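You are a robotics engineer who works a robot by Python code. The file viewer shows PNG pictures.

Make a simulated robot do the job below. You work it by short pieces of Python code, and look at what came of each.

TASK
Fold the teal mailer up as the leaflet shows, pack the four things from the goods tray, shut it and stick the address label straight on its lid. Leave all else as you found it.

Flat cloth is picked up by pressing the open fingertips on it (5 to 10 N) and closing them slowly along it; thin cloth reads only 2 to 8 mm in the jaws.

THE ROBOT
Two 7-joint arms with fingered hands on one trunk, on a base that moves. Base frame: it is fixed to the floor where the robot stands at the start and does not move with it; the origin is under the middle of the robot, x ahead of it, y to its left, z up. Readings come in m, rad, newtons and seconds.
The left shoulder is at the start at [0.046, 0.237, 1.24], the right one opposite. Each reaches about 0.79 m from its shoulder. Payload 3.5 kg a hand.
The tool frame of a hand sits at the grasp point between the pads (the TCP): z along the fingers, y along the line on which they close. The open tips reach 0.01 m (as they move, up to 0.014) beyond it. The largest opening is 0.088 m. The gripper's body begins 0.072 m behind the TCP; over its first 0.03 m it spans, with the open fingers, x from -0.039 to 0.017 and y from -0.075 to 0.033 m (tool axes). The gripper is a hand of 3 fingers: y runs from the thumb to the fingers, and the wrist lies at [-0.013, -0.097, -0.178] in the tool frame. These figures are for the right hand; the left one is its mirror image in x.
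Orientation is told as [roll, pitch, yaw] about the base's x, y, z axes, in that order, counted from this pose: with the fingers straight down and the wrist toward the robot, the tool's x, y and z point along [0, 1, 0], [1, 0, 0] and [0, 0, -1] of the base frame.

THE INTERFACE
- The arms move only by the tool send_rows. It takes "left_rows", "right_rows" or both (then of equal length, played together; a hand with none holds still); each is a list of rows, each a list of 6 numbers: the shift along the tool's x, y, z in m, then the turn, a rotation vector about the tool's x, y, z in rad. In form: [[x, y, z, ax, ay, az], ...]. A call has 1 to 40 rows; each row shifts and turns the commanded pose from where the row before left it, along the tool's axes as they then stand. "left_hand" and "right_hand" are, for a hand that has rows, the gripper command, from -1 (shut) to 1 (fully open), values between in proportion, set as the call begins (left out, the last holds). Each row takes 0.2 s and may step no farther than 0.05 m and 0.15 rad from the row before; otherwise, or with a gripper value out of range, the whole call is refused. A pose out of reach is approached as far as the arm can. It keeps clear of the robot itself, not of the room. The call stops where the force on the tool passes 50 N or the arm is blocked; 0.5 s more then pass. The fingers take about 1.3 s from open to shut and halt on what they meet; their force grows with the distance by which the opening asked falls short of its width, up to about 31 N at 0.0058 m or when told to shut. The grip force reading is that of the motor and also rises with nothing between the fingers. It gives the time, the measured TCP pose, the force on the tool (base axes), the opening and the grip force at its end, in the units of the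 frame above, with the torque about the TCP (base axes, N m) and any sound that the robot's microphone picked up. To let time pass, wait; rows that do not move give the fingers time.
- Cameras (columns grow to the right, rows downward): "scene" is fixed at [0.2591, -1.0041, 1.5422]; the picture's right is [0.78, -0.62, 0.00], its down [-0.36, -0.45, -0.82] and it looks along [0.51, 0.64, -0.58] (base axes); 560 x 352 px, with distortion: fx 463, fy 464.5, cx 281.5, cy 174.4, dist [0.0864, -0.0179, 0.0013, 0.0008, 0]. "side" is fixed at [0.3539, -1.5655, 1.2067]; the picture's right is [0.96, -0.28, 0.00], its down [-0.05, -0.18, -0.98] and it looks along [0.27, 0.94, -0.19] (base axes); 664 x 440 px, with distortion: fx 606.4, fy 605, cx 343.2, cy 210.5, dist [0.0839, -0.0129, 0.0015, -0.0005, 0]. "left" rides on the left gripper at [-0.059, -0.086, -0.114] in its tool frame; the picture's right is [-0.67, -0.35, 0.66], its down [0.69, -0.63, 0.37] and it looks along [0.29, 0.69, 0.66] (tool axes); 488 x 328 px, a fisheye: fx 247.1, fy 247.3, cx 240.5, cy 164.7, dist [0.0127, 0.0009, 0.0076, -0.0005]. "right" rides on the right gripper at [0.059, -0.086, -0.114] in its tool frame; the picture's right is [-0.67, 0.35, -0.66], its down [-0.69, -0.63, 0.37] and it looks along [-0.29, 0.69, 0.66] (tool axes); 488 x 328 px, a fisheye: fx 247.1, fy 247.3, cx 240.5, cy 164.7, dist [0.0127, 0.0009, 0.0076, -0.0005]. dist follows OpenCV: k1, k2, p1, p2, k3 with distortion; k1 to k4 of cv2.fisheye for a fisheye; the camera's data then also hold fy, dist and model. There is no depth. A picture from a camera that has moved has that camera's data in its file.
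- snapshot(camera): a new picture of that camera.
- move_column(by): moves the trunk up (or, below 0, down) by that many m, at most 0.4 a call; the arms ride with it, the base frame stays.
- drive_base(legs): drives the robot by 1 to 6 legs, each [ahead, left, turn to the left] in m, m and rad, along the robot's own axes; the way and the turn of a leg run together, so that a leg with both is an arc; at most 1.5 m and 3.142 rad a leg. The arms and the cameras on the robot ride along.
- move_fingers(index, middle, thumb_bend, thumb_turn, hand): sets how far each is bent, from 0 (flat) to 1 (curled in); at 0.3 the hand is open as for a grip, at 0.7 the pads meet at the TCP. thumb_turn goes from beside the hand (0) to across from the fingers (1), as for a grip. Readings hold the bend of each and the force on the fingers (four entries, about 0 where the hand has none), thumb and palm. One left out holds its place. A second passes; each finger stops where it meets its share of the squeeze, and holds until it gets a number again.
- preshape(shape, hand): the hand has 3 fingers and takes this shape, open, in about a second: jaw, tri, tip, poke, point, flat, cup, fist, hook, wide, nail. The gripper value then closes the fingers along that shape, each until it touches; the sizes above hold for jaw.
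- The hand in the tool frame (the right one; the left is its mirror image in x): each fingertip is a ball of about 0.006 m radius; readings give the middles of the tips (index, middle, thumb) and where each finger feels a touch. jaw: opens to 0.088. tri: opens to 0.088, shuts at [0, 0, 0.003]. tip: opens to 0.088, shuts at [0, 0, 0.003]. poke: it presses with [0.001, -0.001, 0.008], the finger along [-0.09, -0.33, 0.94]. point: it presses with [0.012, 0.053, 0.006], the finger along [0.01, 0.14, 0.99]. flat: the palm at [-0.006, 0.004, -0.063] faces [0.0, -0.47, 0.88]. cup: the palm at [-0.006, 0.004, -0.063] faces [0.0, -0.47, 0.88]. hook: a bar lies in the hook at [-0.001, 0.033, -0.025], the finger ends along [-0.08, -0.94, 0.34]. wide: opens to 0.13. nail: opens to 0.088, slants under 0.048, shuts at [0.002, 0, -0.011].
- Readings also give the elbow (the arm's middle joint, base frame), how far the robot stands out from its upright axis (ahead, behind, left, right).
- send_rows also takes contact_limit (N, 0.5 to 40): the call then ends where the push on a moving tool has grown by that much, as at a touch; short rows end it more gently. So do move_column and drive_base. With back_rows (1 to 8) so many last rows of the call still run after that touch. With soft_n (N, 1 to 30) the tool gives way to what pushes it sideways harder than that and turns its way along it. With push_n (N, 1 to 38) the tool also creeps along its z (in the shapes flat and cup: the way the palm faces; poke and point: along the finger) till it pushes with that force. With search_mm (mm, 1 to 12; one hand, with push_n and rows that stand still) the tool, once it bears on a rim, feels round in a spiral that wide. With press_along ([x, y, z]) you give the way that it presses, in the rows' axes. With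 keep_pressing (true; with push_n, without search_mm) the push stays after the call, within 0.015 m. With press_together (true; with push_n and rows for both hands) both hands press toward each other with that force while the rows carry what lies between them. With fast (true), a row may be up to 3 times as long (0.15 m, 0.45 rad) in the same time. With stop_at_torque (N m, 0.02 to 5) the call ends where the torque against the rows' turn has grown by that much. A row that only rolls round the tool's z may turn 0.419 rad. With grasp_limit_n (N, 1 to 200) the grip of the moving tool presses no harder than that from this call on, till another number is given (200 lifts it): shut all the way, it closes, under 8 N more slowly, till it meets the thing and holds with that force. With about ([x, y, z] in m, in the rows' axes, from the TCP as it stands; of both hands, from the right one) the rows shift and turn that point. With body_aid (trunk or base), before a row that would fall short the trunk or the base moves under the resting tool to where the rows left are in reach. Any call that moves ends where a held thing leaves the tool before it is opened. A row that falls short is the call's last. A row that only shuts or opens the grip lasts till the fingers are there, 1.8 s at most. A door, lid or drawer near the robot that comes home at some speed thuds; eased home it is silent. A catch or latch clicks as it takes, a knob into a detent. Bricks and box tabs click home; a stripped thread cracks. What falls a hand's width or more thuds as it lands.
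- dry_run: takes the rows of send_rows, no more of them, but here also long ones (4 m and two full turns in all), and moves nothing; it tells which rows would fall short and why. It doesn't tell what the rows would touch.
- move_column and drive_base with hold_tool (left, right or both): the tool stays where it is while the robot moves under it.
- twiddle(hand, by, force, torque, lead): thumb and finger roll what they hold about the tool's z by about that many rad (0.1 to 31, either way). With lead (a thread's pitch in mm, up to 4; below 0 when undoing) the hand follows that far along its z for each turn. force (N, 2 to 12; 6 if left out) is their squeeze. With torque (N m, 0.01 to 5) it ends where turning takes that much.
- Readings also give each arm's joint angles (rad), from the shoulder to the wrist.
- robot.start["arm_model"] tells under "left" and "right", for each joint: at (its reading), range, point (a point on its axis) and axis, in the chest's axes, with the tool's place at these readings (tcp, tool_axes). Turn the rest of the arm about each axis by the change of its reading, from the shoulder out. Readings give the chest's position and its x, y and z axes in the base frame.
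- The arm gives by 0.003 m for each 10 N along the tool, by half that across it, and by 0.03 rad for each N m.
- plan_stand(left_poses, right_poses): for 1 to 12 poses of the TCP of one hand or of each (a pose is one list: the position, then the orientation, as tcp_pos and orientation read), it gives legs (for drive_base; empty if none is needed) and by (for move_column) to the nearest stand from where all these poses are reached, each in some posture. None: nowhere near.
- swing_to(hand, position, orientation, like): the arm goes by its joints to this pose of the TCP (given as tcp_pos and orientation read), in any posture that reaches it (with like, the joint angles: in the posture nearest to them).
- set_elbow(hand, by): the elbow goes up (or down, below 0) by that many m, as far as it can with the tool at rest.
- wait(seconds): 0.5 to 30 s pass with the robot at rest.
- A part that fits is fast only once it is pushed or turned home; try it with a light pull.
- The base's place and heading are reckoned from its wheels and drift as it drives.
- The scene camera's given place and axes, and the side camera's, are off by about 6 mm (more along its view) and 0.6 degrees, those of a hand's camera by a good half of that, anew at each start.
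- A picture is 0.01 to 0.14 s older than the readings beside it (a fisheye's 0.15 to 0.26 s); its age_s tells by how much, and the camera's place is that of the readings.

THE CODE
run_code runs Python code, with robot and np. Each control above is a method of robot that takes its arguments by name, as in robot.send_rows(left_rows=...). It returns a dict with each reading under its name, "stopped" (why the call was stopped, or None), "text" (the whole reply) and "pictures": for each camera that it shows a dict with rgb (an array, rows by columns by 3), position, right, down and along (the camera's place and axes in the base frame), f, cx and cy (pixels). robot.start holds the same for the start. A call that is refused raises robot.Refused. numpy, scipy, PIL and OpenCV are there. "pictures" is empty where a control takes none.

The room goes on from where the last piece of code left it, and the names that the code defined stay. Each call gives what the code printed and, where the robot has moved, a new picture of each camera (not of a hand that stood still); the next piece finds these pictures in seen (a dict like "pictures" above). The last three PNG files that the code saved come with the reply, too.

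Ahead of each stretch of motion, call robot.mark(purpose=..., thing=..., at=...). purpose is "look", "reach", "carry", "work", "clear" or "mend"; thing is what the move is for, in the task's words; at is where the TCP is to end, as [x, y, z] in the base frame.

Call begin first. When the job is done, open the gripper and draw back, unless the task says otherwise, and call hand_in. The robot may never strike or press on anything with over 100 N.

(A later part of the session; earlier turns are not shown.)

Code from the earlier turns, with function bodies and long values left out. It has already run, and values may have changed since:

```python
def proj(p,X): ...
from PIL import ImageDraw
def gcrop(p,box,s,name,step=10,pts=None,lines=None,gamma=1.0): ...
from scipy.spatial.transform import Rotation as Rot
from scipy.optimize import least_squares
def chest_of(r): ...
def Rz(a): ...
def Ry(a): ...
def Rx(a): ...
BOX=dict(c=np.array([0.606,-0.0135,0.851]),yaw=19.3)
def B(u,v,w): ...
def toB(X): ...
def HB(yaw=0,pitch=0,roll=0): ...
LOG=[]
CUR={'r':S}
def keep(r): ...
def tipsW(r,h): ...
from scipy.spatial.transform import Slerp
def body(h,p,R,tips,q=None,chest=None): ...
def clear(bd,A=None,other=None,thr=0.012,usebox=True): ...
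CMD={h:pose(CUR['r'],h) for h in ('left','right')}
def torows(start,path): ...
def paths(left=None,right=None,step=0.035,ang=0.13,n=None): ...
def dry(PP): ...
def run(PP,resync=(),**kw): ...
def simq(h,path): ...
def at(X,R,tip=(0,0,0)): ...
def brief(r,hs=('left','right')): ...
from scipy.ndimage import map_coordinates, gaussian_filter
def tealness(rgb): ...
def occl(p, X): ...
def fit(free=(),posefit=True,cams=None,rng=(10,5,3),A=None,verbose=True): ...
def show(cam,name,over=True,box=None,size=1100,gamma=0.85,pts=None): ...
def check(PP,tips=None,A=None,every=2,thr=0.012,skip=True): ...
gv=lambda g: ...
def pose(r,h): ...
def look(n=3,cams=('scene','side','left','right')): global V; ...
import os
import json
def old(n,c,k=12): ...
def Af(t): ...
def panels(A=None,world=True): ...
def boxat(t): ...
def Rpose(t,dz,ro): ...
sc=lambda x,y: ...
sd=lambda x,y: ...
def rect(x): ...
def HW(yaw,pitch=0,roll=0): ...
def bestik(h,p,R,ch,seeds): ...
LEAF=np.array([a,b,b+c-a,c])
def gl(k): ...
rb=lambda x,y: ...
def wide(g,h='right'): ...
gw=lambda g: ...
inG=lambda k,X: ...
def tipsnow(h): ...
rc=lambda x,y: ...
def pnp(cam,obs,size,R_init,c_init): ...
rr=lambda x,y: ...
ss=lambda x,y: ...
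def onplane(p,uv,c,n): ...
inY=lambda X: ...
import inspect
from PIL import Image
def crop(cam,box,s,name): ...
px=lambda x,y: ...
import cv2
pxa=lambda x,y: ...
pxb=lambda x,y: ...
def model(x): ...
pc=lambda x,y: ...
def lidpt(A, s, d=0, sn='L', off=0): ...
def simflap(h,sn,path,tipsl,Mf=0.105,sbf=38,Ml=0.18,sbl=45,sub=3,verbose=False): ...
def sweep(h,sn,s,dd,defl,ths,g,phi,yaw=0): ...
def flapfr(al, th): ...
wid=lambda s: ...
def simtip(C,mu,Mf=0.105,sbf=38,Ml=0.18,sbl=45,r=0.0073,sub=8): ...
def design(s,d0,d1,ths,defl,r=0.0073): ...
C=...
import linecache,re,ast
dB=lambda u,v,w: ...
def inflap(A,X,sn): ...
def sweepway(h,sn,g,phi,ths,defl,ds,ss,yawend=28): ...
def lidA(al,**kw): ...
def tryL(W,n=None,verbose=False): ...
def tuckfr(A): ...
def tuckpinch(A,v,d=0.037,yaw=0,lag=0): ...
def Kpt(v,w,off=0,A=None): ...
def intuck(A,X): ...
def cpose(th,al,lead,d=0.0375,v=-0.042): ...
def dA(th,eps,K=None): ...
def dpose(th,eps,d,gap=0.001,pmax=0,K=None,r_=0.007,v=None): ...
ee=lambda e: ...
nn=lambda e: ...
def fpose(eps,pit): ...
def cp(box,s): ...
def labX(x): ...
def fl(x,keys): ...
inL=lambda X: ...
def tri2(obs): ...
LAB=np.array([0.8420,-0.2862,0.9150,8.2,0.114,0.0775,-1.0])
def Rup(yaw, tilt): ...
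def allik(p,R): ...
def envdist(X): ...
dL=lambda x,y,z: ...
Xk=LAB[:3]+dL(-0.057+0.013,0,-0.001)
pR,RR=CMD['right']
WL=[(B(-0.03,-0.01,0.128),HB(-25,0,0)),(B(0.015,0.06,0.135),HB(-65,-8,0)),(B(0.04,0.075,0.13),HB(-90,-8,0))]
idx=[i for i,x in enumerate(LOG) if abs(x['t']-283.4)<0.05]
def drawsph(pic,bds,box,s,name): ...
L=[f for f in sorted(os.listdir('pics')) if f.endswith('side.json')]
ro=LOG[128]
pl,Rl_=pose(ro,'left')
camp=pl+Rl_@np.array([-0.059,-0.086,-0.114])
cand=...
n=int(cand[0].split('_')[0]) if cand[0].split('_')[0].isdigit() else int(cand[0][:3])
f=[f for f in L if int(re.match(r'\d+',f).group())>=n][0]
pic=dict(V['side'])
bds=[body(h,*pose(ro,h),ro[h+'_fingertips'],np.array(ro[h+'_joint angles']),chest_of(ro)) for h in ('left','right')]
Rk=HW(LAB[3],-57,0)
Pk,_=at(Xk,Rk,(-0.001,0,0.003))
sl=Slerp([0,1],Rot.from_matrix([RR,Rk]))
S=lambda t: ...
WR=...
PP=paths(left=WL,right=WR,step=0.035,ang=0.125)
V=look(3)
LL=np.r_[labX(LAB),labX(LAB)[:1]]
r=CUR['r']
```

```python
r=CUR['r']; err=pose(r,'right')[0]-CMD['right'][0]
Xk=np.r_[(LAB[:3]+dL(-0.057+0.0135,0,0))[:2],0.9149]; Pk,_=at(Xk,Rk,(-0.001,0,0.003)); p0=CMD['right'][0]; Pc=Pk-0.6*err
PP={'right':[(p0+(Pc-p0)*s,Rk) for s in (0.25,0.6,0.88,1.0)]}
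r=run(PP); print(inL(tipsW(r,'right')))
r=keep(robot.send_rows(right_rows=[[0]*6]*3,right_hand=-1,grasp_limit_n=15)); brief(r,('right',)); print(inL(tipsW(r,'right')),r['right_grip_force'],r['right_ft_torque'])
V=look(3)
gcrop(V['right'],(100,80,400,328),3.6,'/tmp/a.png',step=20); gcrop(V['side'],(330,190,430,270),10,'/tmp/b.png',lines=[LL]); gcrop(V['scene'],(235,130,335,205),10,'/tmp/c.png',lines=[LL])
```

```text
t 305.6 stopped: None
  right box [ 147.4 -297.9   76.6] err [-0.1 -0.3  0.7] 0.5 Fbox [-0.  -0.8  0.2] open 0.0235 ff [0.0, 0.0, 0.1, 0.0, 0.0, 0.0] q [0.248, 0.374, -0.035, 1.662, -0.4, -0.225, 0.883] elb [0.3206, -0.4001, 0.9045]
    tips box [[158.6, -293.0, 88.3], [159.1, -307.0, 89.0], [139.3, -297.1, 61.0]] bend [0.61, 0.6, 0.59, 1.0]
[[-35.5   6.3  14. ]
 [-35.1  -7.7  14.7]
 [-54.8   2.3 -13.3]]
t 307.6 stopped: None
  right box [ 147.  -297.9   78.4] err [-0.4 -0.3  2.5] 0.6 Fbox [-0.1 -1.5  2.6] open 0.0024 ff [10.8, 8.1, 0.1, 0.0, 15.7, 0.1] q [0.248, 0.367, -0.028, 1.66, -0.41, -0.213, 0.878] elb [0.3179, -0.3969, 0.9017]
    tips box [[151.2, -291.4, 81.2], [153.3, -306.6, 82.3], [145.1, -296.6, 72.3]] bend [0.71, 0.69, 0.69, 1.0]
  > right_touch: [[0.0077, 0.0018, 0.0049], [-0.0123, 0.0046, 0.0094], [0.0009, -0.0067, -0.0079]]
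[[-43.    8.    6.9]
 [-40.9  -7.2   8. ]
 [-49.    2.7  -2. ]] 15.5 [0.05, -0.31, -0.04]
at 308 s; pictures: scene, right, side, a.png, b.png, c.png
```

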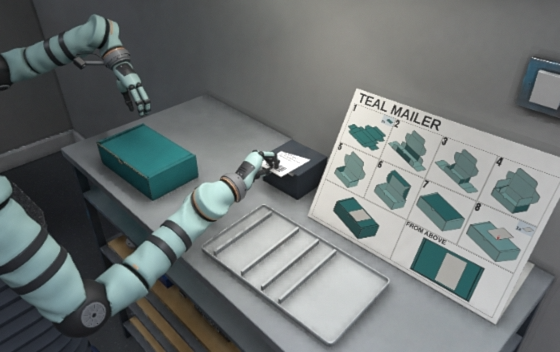

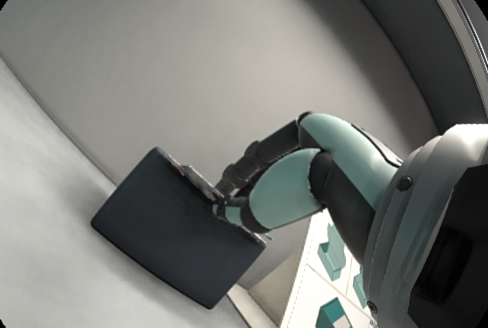

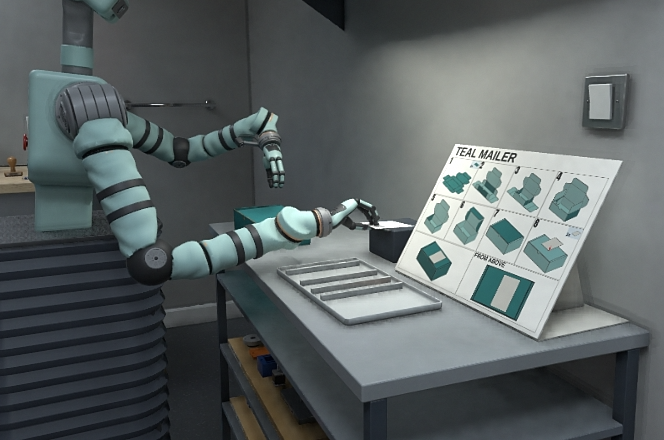

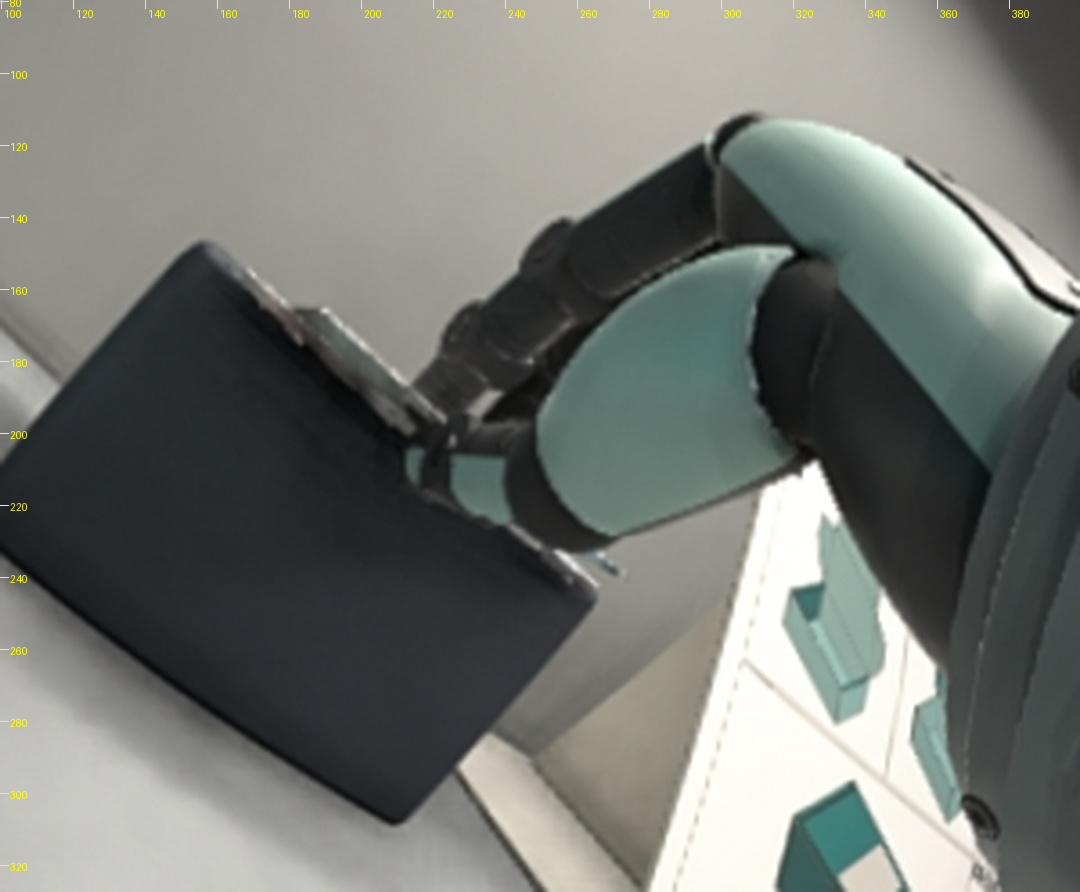

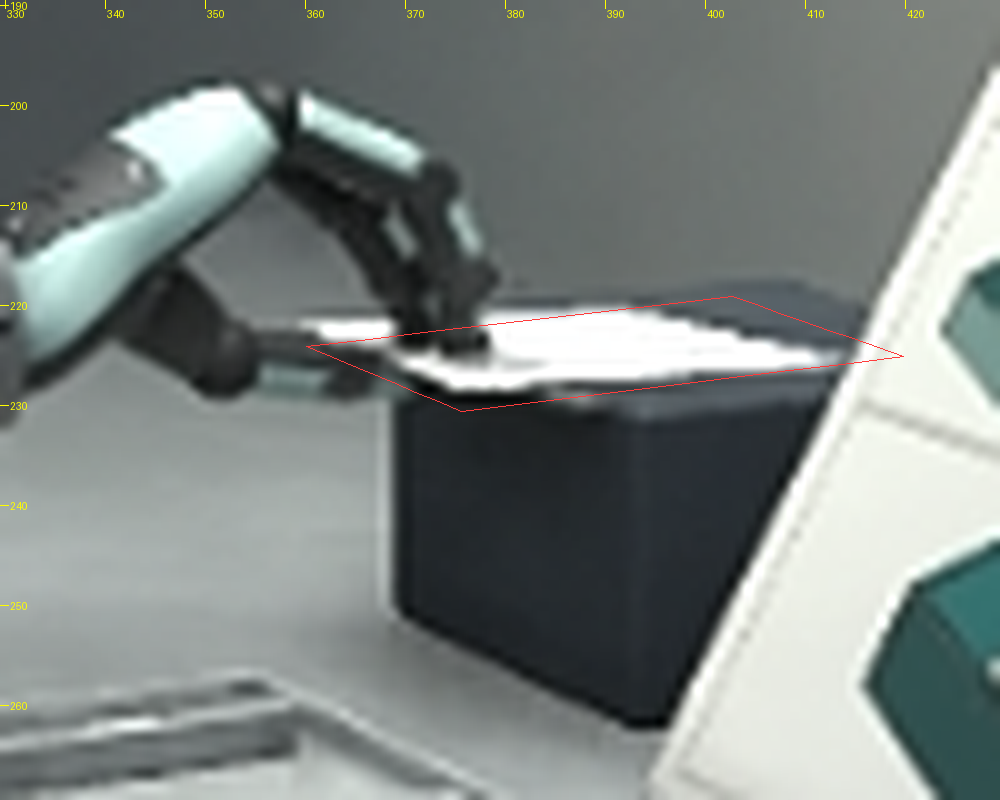

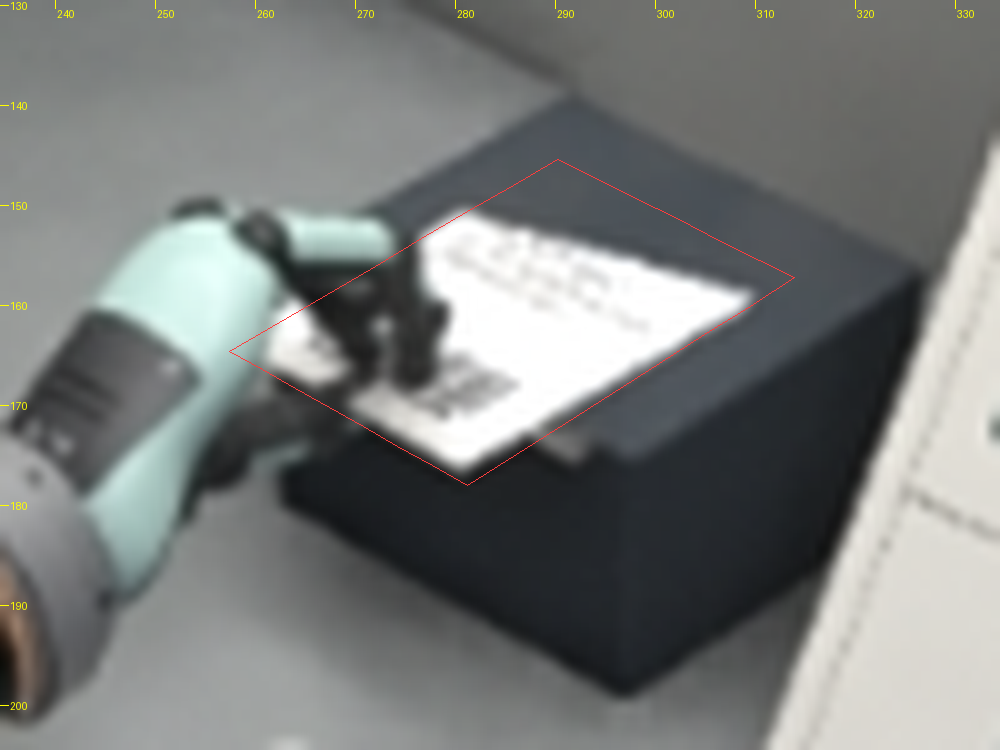

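```python
p,R=CMD['right']
robot.mark(purpose='carry',thing='address label onto the lid',at=[float(x) for x in B(-0.044,0,0.085)])
PP={'right':[(p+dL(-0.1*z,0,z),HW(LAB[3],pit,0)) for z,pit in ((0.003,-57.5),(0.007,-58.5),(0.013,-60),(0.021,-62),(0.030,-64))]}
r=run(PP); print(inL(tipsW(r,'right')),r['right_grip_force'],r['right_ft_torque'],r['right_fingertips'])
V=look(3)
gcrop(V['right'],(100,80,400,328),3.6,'/tmp/a.png',step=20); gcrop(V['side'],(330,180,430,260),10,'/tmp/b.png',lines=[LL]); gcrop(V['scene'],(235,120,335,195),10,'/tmp/c.png',lines=[LL])
```

```text
t 309.6 stopped: None
  right box [ 145.  -298.2  107.4] err [ 0.5 -0.6  1.4] 0.3 Fbox [-1.1  0.2  0.4] open 0.002 ff [7.1, 3.5, 0.0, 0.1, 10.6, 0.0] q [0.243, 0.297, 0.047, 1.688, -0.492, -0.099, 0.831] elb [0.3112, -0.3812, 0.8968]
    tips box [[147.6, -292.6, 109.1], [148.1, -307.3, 110.5], [143.9, -297.1, 102.7]] bend [0.71, 0.71, 0.69, 1.0]
  > right_touch: [[0.0065, 0.0002, 0.0033], [-0.0084, -0.0001, 0.003], [0.0009, -0.0008, 0.0016]]
[[-46.5   6.7  34.8]
 [-46.1  -8.   36.2]
 [-50.2   2.3  28.4]] 15.1 [0.05, 0.01, -0.01] [[0.0056, 0.0027, 0.0016], [-0.0091, 0.0042, 0.0014], [0.0011, -0.0047, 0.0011]]
at 310 s; pictures: scene, right, side, a.png, b.png, c.png
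```

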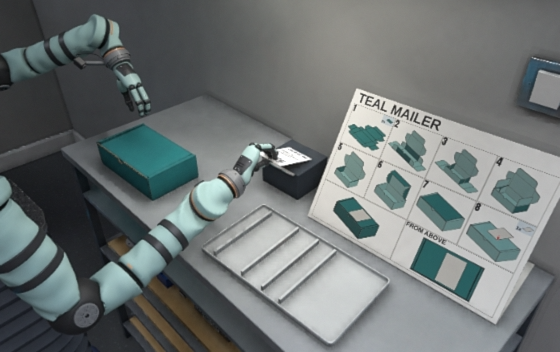

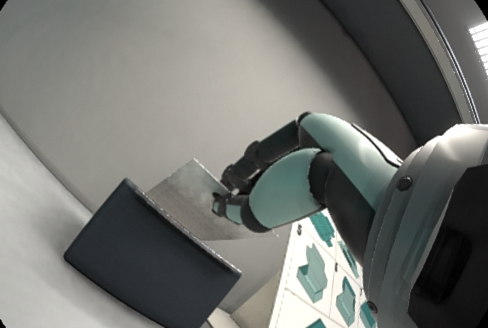

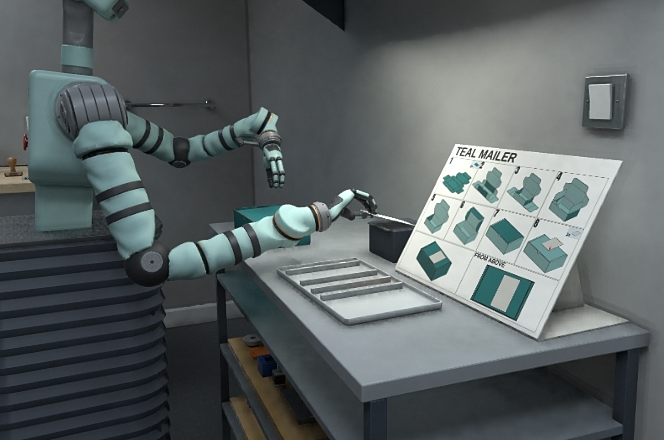

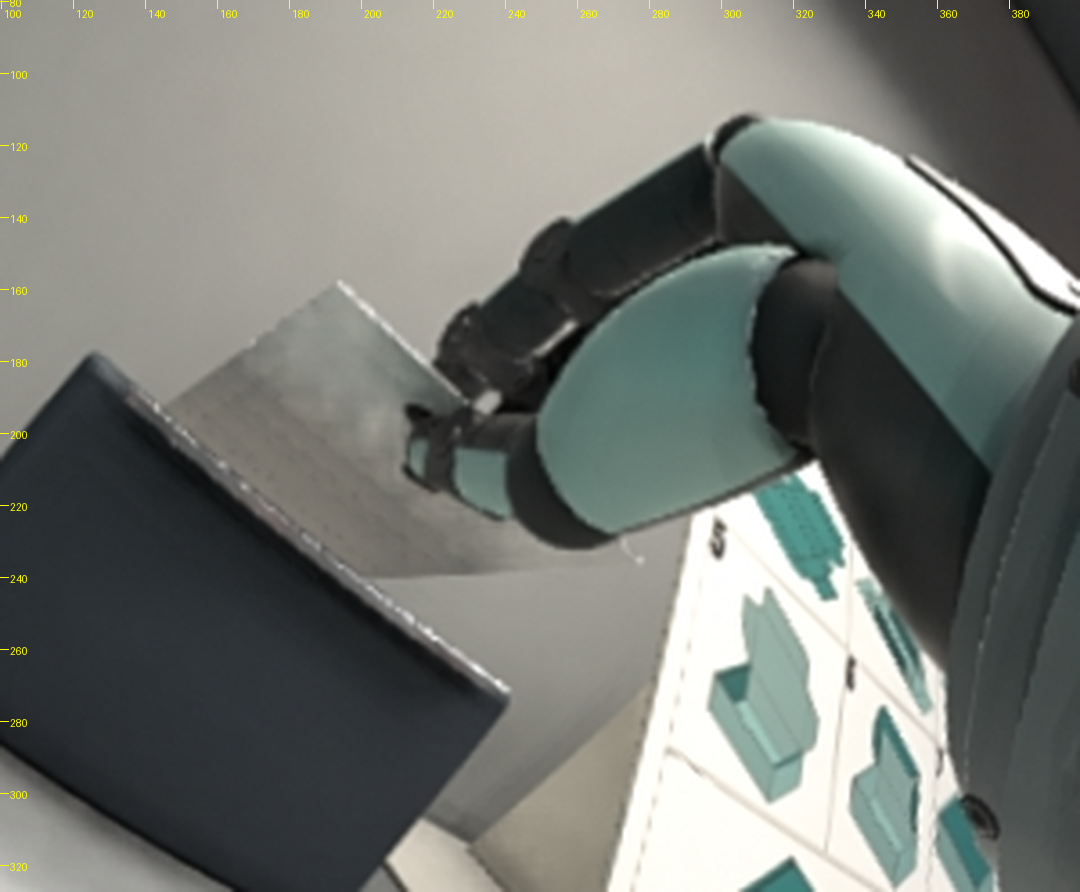

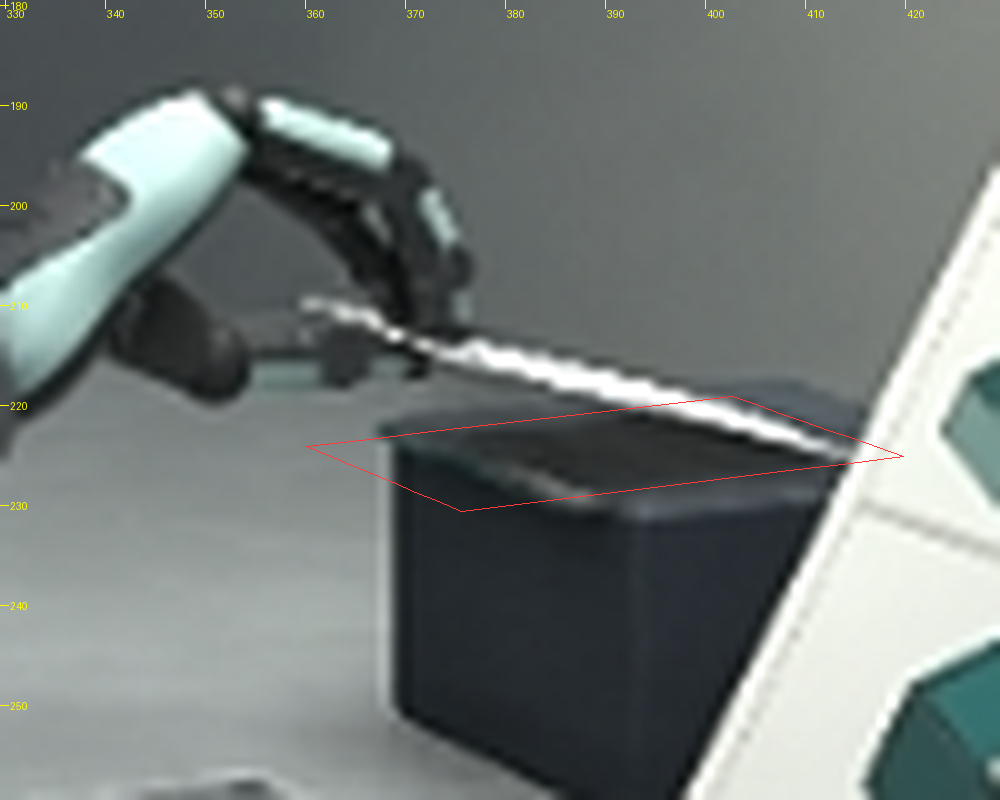

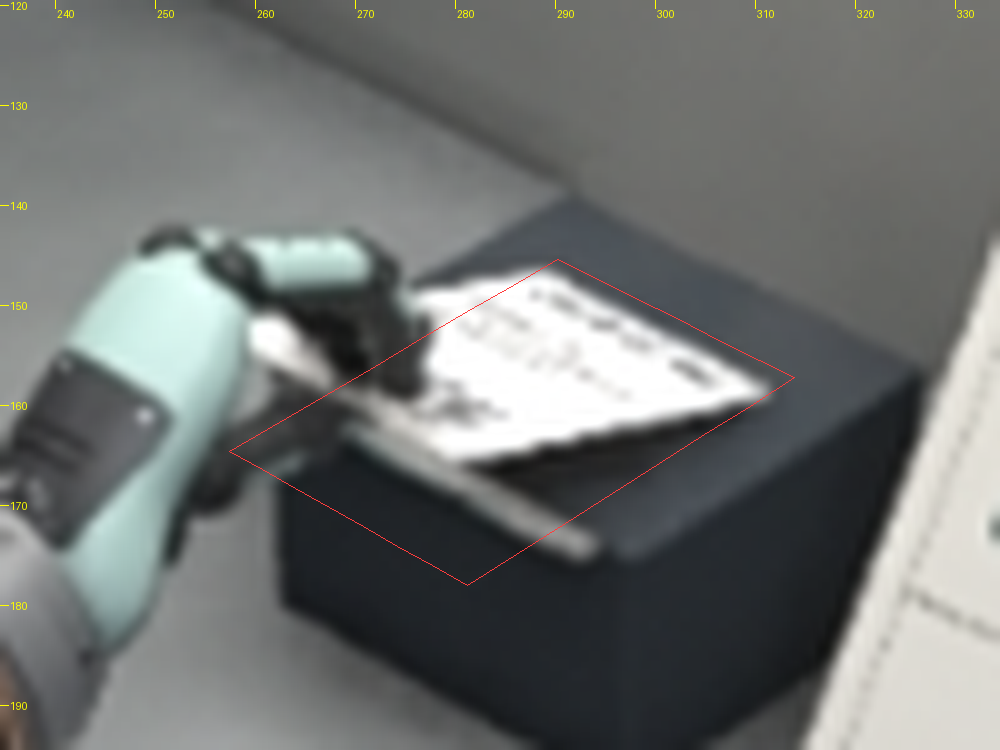

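```python
LABON=False
p,R=CMD['right']; Rh=HB(0,-74,0); Ph=B(-0.044,0.0,0.125)
W=[(p+dL(-0.008,0,0.022),HW(LAB[3],-68,0)),(p+dL(-0.055,0.02,0.040),HW(LAB[3],-73,0)),(B(0.0,-0.20,0.145),Rh),(B(-0.038,-0.08,0.135),Rh),(Ph,Rh)]
PP=paths(right=W,step=0.028,ang=0.08)
PP['right'].insert(0,(p+(PP['right'][0][0]-p)*0.4,R))
print(len(PP['right'])); check(PP,every=1,thr=0.03); dry(PP)
labT=lambda lead:np.array([[a*0.039,(s_-0.010)*np.sin(np.radians(lead)),(s_-0.010)*np.cos(np.radians(lead))+0.002] for a in(-1,0,1) for s_ in (0,0.057,0.114)])
r=CUR['r']; bdL=body('left',*pose(r,'left'),r['left_fingertips'],np.array(r['left_joint angles']),chest_of(r))
for i,(q,Rq) in enumerate(PP['right']):
    print(i,[clear((labT(l)@Rq.T+q,np.zeros(9),np.array(['lab']*9)),None,bdL,0.02) for l in (0,8)])
print([q.round(2).tolist() for q,e in simq('right',PP['right'])[::3]])
```

```text
16
0 right m0.72 e0.000 
1 right m0.66 e0.000 
2 right m0.62 e0.000 
3 right m0.55 e0.000 
4 right m0.51 e0.000 
5 right m0.45 e0.000 
6 right m0.39 e0.000 
7 right m0.32 e0.000 
8 right m0.26 e0.000 
9 right m0.18 e0.000 
10 right m0.10 e0.000 
11 right m0.02 e0.000 
12 right m0.01 e0.000 
13 right m0.01 e0.000 
14 right m0.01 e0.000 
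15 right m0.01 e0.000 
every row is in reach
right fingertips at the last pose, as now bent (base frame): [[0.568, -0.017, 0.97], [0.57, -0.032, 0.971], [0.566, -0.022, 0.963]]
0 ['lab~disp:-4', 'lab~disp:9']
1 ['lab~disp:17', '']
2 ['', '']
3 ['', '']
4 ['', '']
5 ['', '']
6 ['', '']
7 ['', '']
8 ['', '']
9 ['', '']
10 ['', '']
11 ['', '']
12 ['', '']
13 ['', '']
14 ['', '']
15 ['', '']
[[0.24, 0.32, 0.03, 1.71, -0.48, -0.13, 0.84], [0.1, 0.15, 0.1, 1.9, -0.6, 0.03, 0.75], [-0.11, -0.01, -0.01, 2.11, -0.68, 0.05, 0.66], [-0.28, -0.22, -0.17, 2.18, -0.77, 0.15, 0.46], [-0.42, -0.39, -0.39, 2.09, -0.54, 0.29, -0.09], [-0.38, -0.39, -0.59, 1.9, 0.09, 0.45, -0.91]]
at 310 s; pictures: scene, side
```

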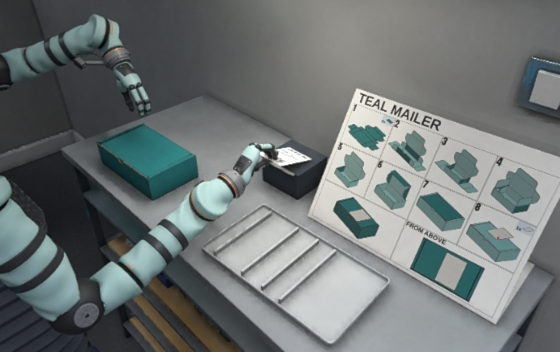

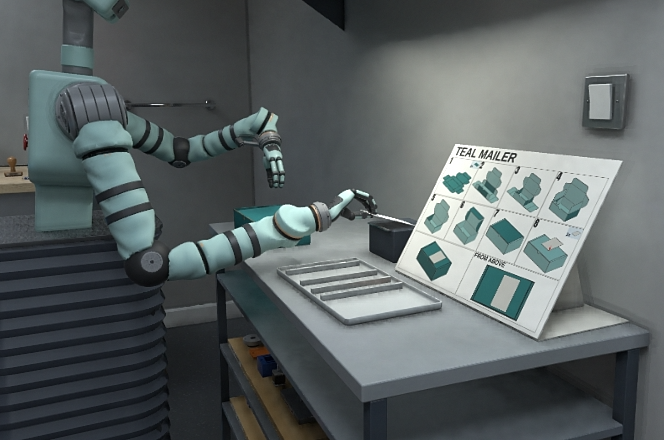

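```python
ok=True
for yaw,pit,u in ((0,-74,-0.044),(6,-80,-0.05),(-6,-80,-0.05),(0,-74,-0.085)):
    Rq=HB(yaw,pit,0); ext=[(B(-0.044,0,0.105),Rq),(B(-0.044,0,0.085),Rq),(B(u,0,0.085),Rq)]
    t=robot.dry_run(right_rows=torows(CMD['right'],PP['right']+ext))['text'].split('\n')[0]; print(yaw,pit,u,t)
    if yaw==0 and u>-0.05: ok=ok and 'every row' in t
if ok:
    r=run(PP); print(r['right_grip_force'],r['right_fingertips'])
    V=look(3)
    gcrop(V['right'],(60,80,400,328),3.2,'/tmp/a.png',step=20); gcrop(V['left'],(200,30,470,310),3.8,'/tmp/b.png',step=20); gcrop(V['scene'],(80,90,210,205),8,'/tmp/c.png')
```

```text
0 -74 -0.044 every row is in reach
6 -80 -0.05 every row is in reach
-6 -80 -0.05 every row is in reach
0 -74 -0.085 every row is in reach
t 315.2 stopped: None
  right box [-42.9   2.6 126.2] err [1.1 2.6 1.2] 0.5 Fbox [ 0.2 -1.5  0.4] open 0.0011 ff [7.4, 4.3, 0.0, 0.0, 11.7, 0.0] q [0.265, 0.222, -1.059, 1.946, -1.239, -1.353, 1.848] elb [0.2973, -0.3374, 0.8843]
    tips box [[-38.7, 9.6, 128.5], [-39.4, -5.7, 129.0], [-43.2, 3.8, 121.4]] bend [0.71, 0.71, 0.7, 1.0]
  > right_touch: [[0.0074, -0.0008, 0.0016], [-0.0079, 0.0001, 0.002], [0.0004, -0.0002, 0.0019]]
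15.3 [[0.007, 0.0033, 0.0034], [-0.0083, 0.0037, 0.0026], [0.0011, -0.0047, 0.0011]]
at 315 s; pictures: scene, right, side, a.png, b.png, c.png
```

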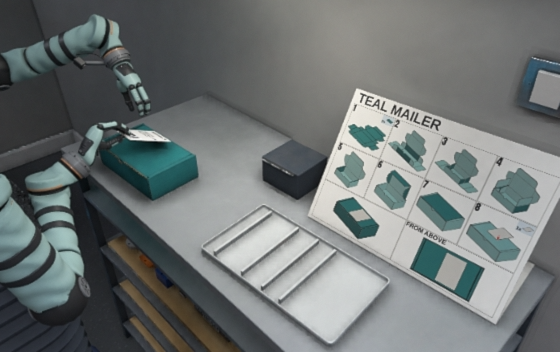

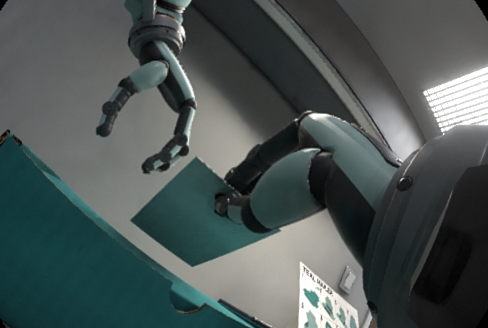

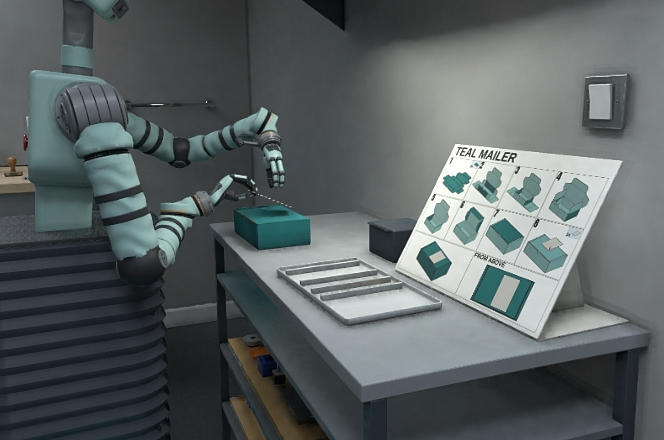

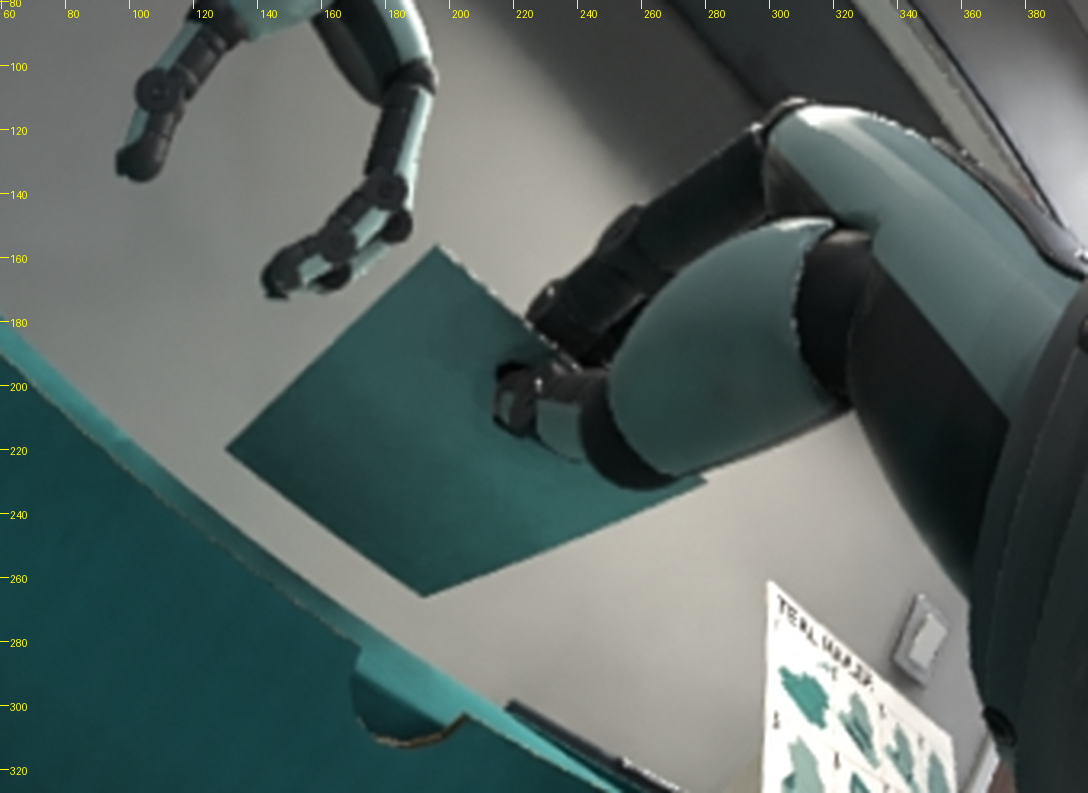

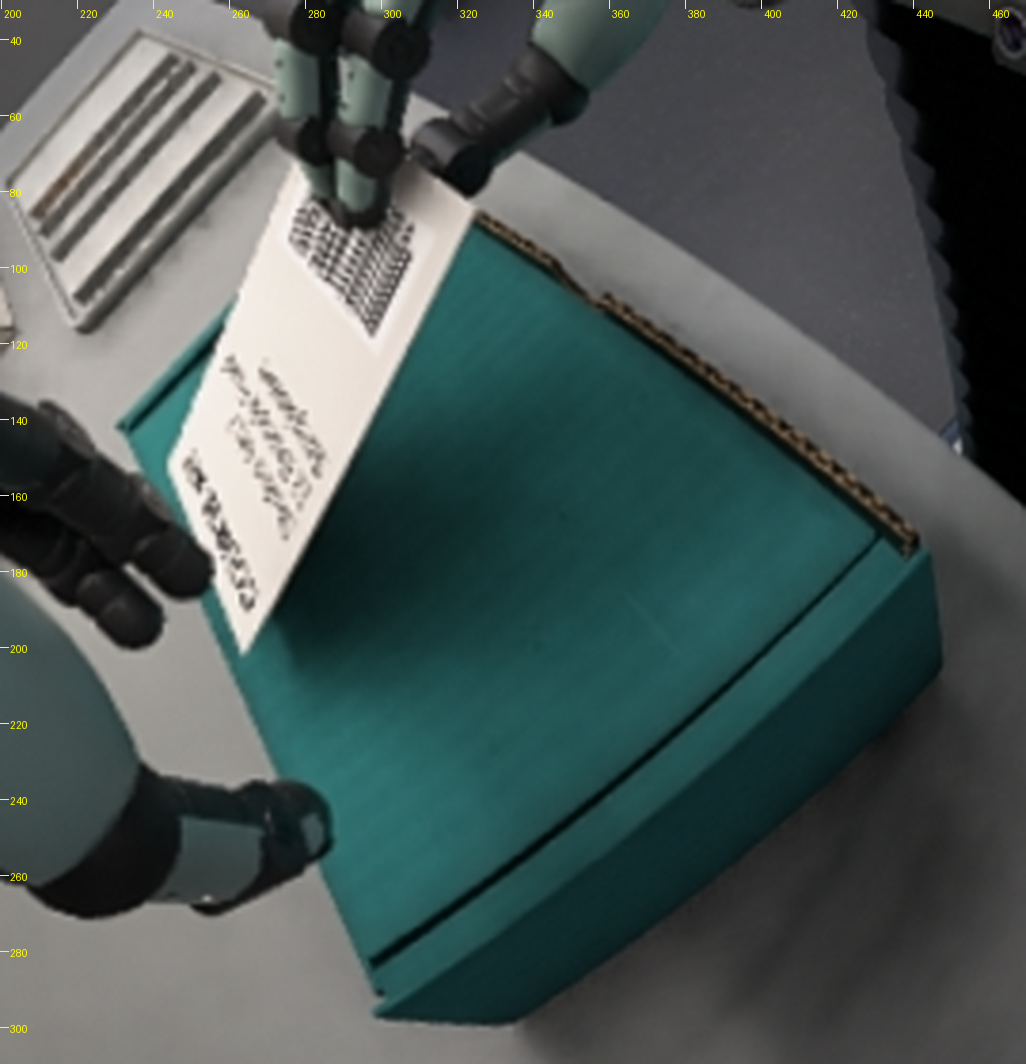

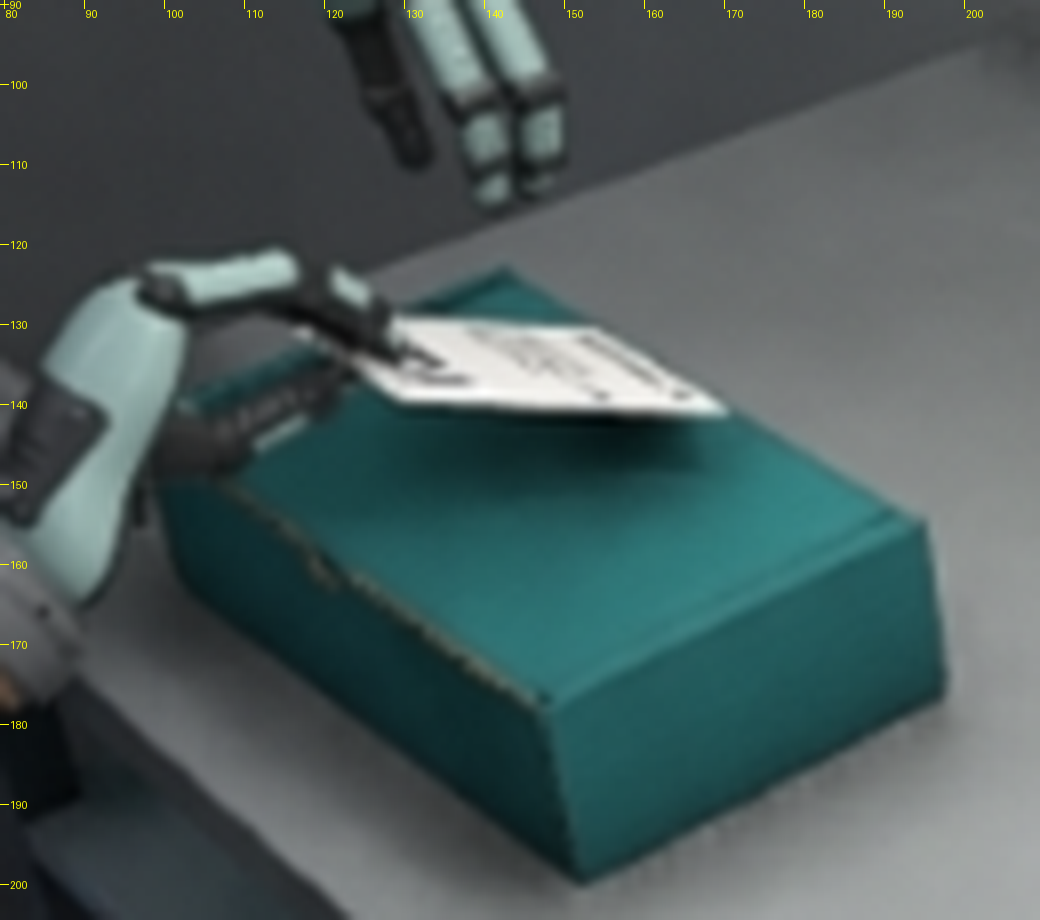

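```python
fit(free=('K','F'),rng=(4,2.5)); print(BOX)
views={'r':(V['right'],cp((60,80),3.2)),'l':(V['left'],cp((200,30),3.8)),'sc':(V['scene'],cp((80,90),8))}
LO={'r':{0:(438,245),3:(226,447),2:(424,597),1:(708,481)},'l':{0:(478,207),3:(243,654),2:(166,466)},'sc':{1:(403,404),2:(730,415),3:(597,327)}}
def labP(x,size=(0.114,0.0775)): return B(*x[:3])+np.array([[-1,1,0],[-1,-1,0],[1,-1,0],[1,1,0]])*np.r_[np.array(size)/2,0]@(Rz(BOX['yaw']+x[3])@Ry(x[4])@Rx(x[5])).T
for keys in (('r','l','sc'),('r',),('l','sc'),('r','l')):
    f=lambda x:np.concatenate([proj(views[k][0],labP(x)[i])[0]-views[k][1](*q) for k in keys for i,q in LO[k].items()])
    s_=least_squares(f,[0,0,0.1,0,25,0]); print(keys,(s_.x[:3]*1000).round(1),s_.x[3:].round(1),np.abs(s_.fun).max().round(1),(toB(labP(s_.x))*1000).round(0).tolist())
    if len(keys)==3: xl=s_.x.copy()
LLp=np.r_[labP(xl),labP(xl)[:1]]
gcrop(V['left'],(220,55,455,305),4.4,'/tmp/b.png',step=20,lines=[LLp]+[np.r_[P,P[:1]] for k,P in panels().items() if k in('lid','F','sL','r1L','r1R')],gamma=0.7)
gcrop(V['side'],(205,165,325,255),9,'/tmp/a.png',lines=[LLp])
```

```text
fit [ 0.6081 -0.0145  0.8407] 8.55 {'K': (np.float64(86.2), np.float64(0.3)), 'F': (np.float64(91.3), np.float64(0.4))} n [('scene', 204), ('side', 372), ('left', 94), ('right', 36)] rms 0.55
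{'c': array([ 0.60806395, -0.01451922,  0.84069609]), 'yaw': np.float64(8.550208436354701)}
('r', 'l', 'sc') [ -0.2  -5.6 108. ] [-3.7 24.6 -1. ] 2.0 [[-50.0, 36.0, 131.0], [-54.0, -41.0, 132.0], [49.0, -48.0, 85.0], [54.0, 30.0, 84.0]]
('r',) [  4.   -6.8 109.3] [-3.7 24.9 -0.9] 0.4 [[-45.0, 35.0, 133.0], [-50.0, -42.0, 134.0], [53.0, -49.0, 86.0], [58.0, 29.0, 85.0]]
('l', 'sc') [ -0.9  -6.8 107. ] [-3.6 24.7 -0.4] 1.2 [[-50.0, 35.0, 131.0], [-55.0, -42.0, 131.0], [49.0, -49.0, 83.0], [53.0, 29.0, 83.0]]
('r', 'l') [ -0.   -5.7 108.1] [-3.7 24.6 -1.2] 1.9 [[-50.0, 36.0, 131.0], [-54.0, -41.0, 133.0], [50.0, -48.0, 85.0], [54.0, 30.0, 84.0]]
at 315 s; pictures: b.png, a.png
```

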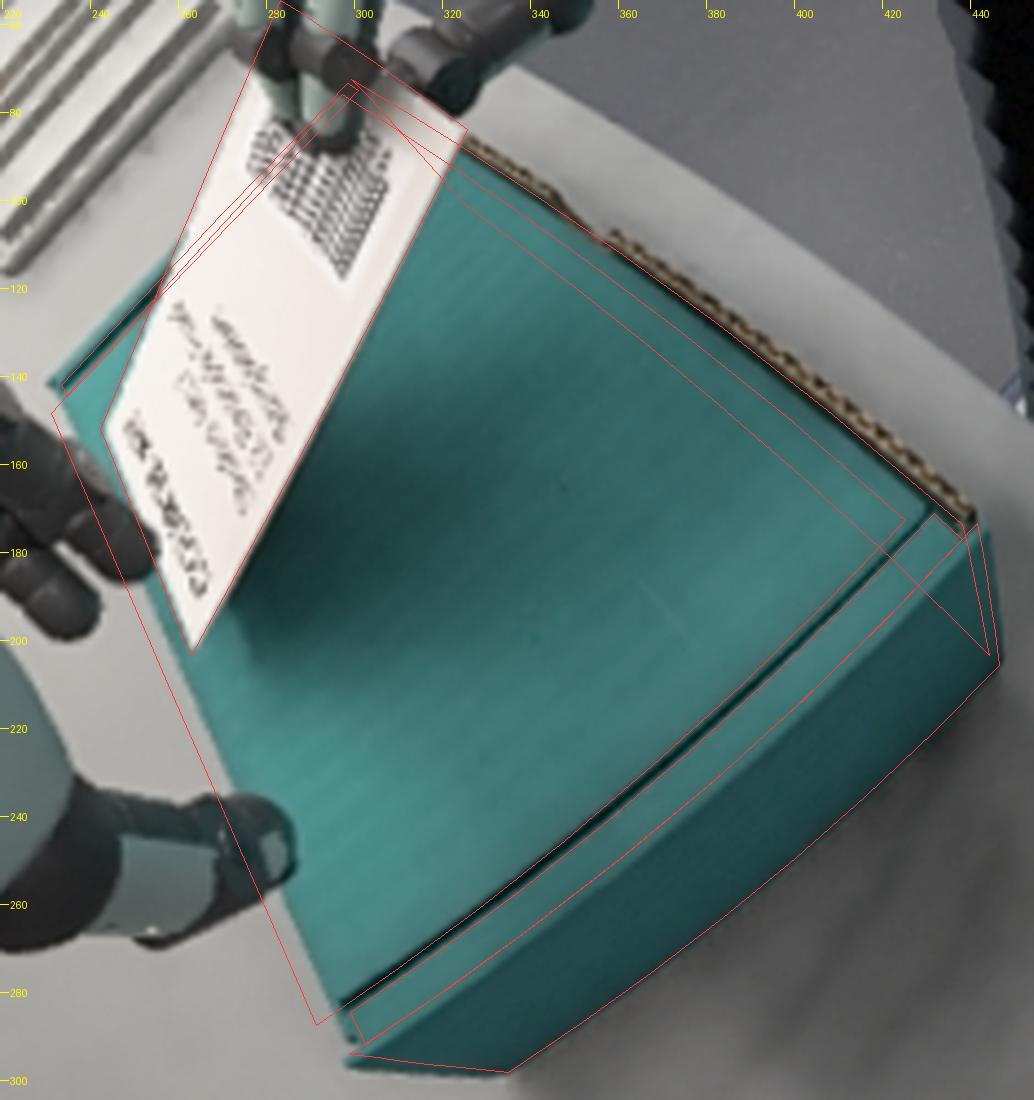

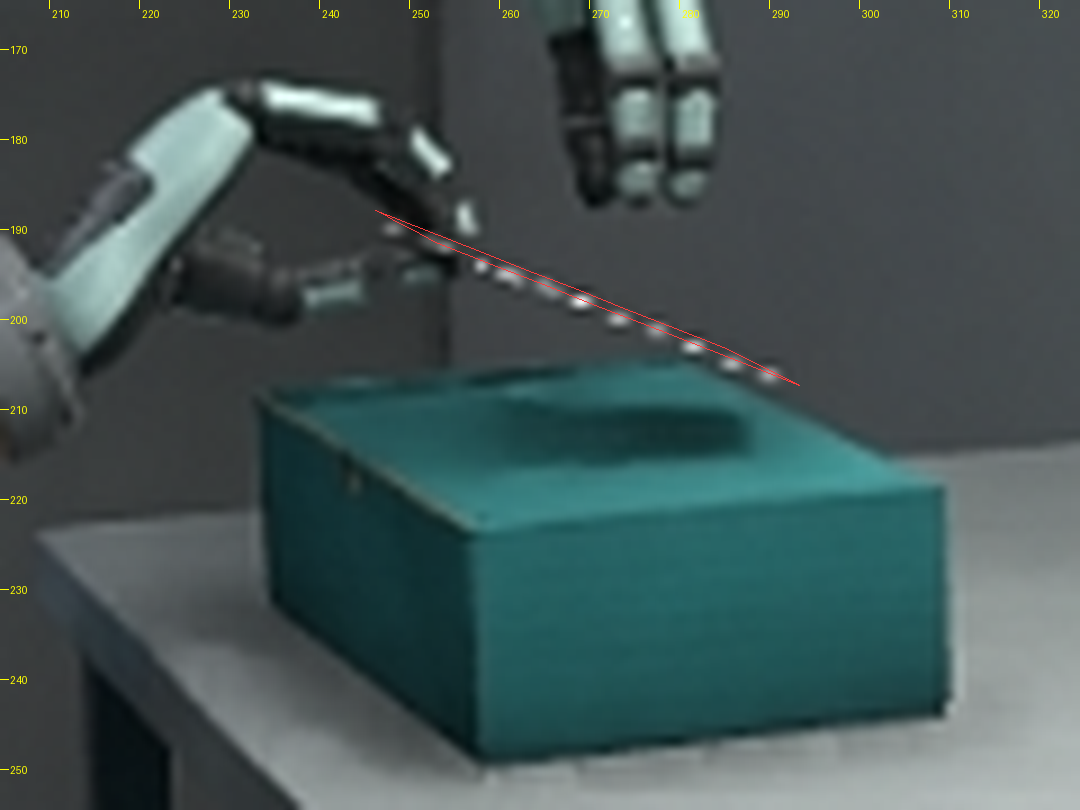

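```python
H_=cv2.getPerspectiveTransform(np.float32([(498,642),(755,768),(688,910),(443,770)]),np.float32([(113.5,68),(-113.5,68),(-113.5,-68),(113.5,-68)]))
print('leaflet label (v,u):',cv2.perspectiveTransform(np.float32([[(597,705),(682,747),(630,862),(545,817)]]),H_).round(1).tolist())
def scan(p,A,Bp,kind,half=0.008,n=25,t0=0.05,t1=0.95):
    # find an edge/dark line near the world segment A-B (both at their heights); returns box-frame points at that height
    im=p['rgb'].astype(float); te=tealness(p['rgb']); lum=im.mean(2); d=(Bp-A); nrm=np.cross([0,0,1.],d); nrm/=np.linalg.norm(nrm); out=[]
    for t in np.linspace(t0,t1,n):
        ss=np.arange(-half,half,0.0001); X=A+d*t+ss[:,None]*nrm; uv=proj(p,X)
        if uv.min()<2 or uv[:,0].max()>im.shape[1]-3 or uv[:,1].max()>im.shape[0]-3 or occl(p,X[[0,-1]]).any(): continue
        from scipy.ndimage import gaussian_filter1d as gf
        if kind=='dark': f=gf(map_coordinates(lum,[uv[:,1],uv[:,0]],order=3),3); i=f.argmin()
        else:
            src=te if kind=='teal' else im.min(2); f=np.abs(gf(map_coordinates(src,[uv[:,1],uv[:,0]],order=3),4,order=1)); i=f.argmax()
        if 3<i<len(ss)-4: out.append(toB(X[i]))
    return np.array(out)
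def line(P,ax):
    x,y=P[:,ax],P[:,1-ax]; s=least_squares(lambda q:(y-q[0]-q[1]*x)*1000,[y.mean(),0],loss='soft_l1',f_scale=0.2)
    return dict(at0=round(s.x[0]*1000,1),yaw=round(np.degrees(np.arctan(s.x[1]))*(1 if ax==0 else -1),2),n=len(x),mad=round(float(np.median(np.abs(s.fun))),2))
def lidlines(cams=('left','scene')):
    for c in cams:
        for nm,A,Bp,kind,ax in (('left gap',B(-0.058,0.103,0.0635),B(0.06,0.103,0.066),'dark',0),('back edge',B(0.066,-0.1,0.0665),B(0.066,0.1,0.0665),'teal',1),('front gap',B(-0.064,0.02,0.063),B(-0.064,0.095,0.063),'dark',1),('left foot',B(-0.06,0.1135,0.001),B(0.06,0.1135,0.001),'teal',0),('right foot',B(-0.06,-0.1135,0.001),B(0.06,-0.1135,0.001),'teal',0),('front foot',B(-0.068,-0.1,0.001),B(-0.068,0.1,0.001),'teal',1)):
            if (c=='left' and nm in('right foot','front foot')) or (c!='left' and nm in('left foot','front gap','left gap')): continue
            P=scan(V[c],A,Bp,kind)
            if len(P)>5: print(c,nm,line(P,ax))
lidlines()
```

```text
leaflet label (v,u): [[[14.600000381469727, 56.099998474121094], [-59.20000076293945, 56.29999923706055], [-59.79999923706055, -56.20000076293945], [16.100000381469727, -58.70000076293945]]]
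left left gap {'at0': np.float64(102.2), 'yaw': np.float64(0.07), 'n': 25, 'mad': 0.04}
left front gap {'at0': np.float64(-65.3), 'yaw': np.float64(0.01), 'n': 25, 'mad': 0.09}
left left foot {'at0': np.float64(112.3), 'yaw': np.float64(-0.34), 'n': 25, 'mad': 0.09}
scene back edge {'at0': np.float64(63.9), 'yaw': np.float64(-0.22), 'n': 25, 'mad': 0.36}
scene right foot {'at0': np.float64(-113.7), 'yaw': np.float64(0.09), 'n': 25, 'mad': 0.25}
scene front foot {'at0': np.float64(-66.3), 'yaw': np.float64(-0.23), 'n': 25, 'mad': 0.18}
at 315 s; pictures: none, as the robot has not moved
```

```python
print(LEAF.round(3))
o=LEAF[0]; 
ex=np.array([0.878,-0.82,0.844])-np.array([0.808,-0.407,0.843]); Wd=np.linalg.norm(ex); ex/=Wd; ey=np.array([0.952,-0.385,1.106])-np.array([0.808,-0.407,0.843]); ey-=ex*(ey@ex); Ht=np.linalg.norm(ey); ey/=Ht; o=np.array([0.808,-0.407,0.843]); print(Wd,Ht)
def rectify(p,xr,yr,res):
    xs=np.arange(*xr,res); ys=np.arange(yr[1],yr[0],-res); X=o+xs[None,:,None]*ex+ys[:,None,None]*ey; uv=proj(p,X.reshape(-1,3)).reshape(len(ys),len(xs),2).astype(np.float32)
    return cv2.remap(p['rgb'],uv[...,0],uv[...,1],cv2.INTER_CUBIC)
def oldnear(cam,pos,tol=0.004):
    A=[];j0=None
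    for f in os.listdir('pics'):
        if f.endswith(cam+'.json'):
            j=json.load(open('pics/'+f))
            if np.linalg.norm(np.array(j['position'])-pos)<tol: A.append(np.array(Image.open('pics/'+f[:-4]+'png').convert('RGB'),float)); j0=j
    j0['rgb']=np.median(A,0).round().astype(np.uint8); print(len(A))
    for k_ in ('position','right','down','along'): j0[k_]=np.array(j0[k_])
    return j0
def campos(t):
    ro=[x for x in LOG if abs(x['t']-t)<0.06][-1]; p,R=pose(ro,'right'); return p+R@np.array([0.059,-0.086,-0.114])
sc=look(10,('scene',))['scene']
Image.fromarray(rectify(sc,(0,Wd),(0,0.2),0.00038)).save('/tmp/a.png')
Image.fromarray(rectify(oldnear('right',campos(218.2)),(0,Wd),(0,0.2),0.00038)).save('/tmp/b.png')
Image.fromarray(rectify(oldnear('right',campos(236.7)),(0,Wd),(0,0.2),0.00038)).save('/tmp/c.png')
```

```text
[[ 0.808 -0.407  0.843]
 [ 0.952 -0.385  1.106]
 [ 1.022 -0.797  1.107]
 [ 0.878 -0.82   0.844]]
0.41889139403907544 0.3006326584596815
4
4
at 315 s; pictures: a.png, b.png, c.png
```

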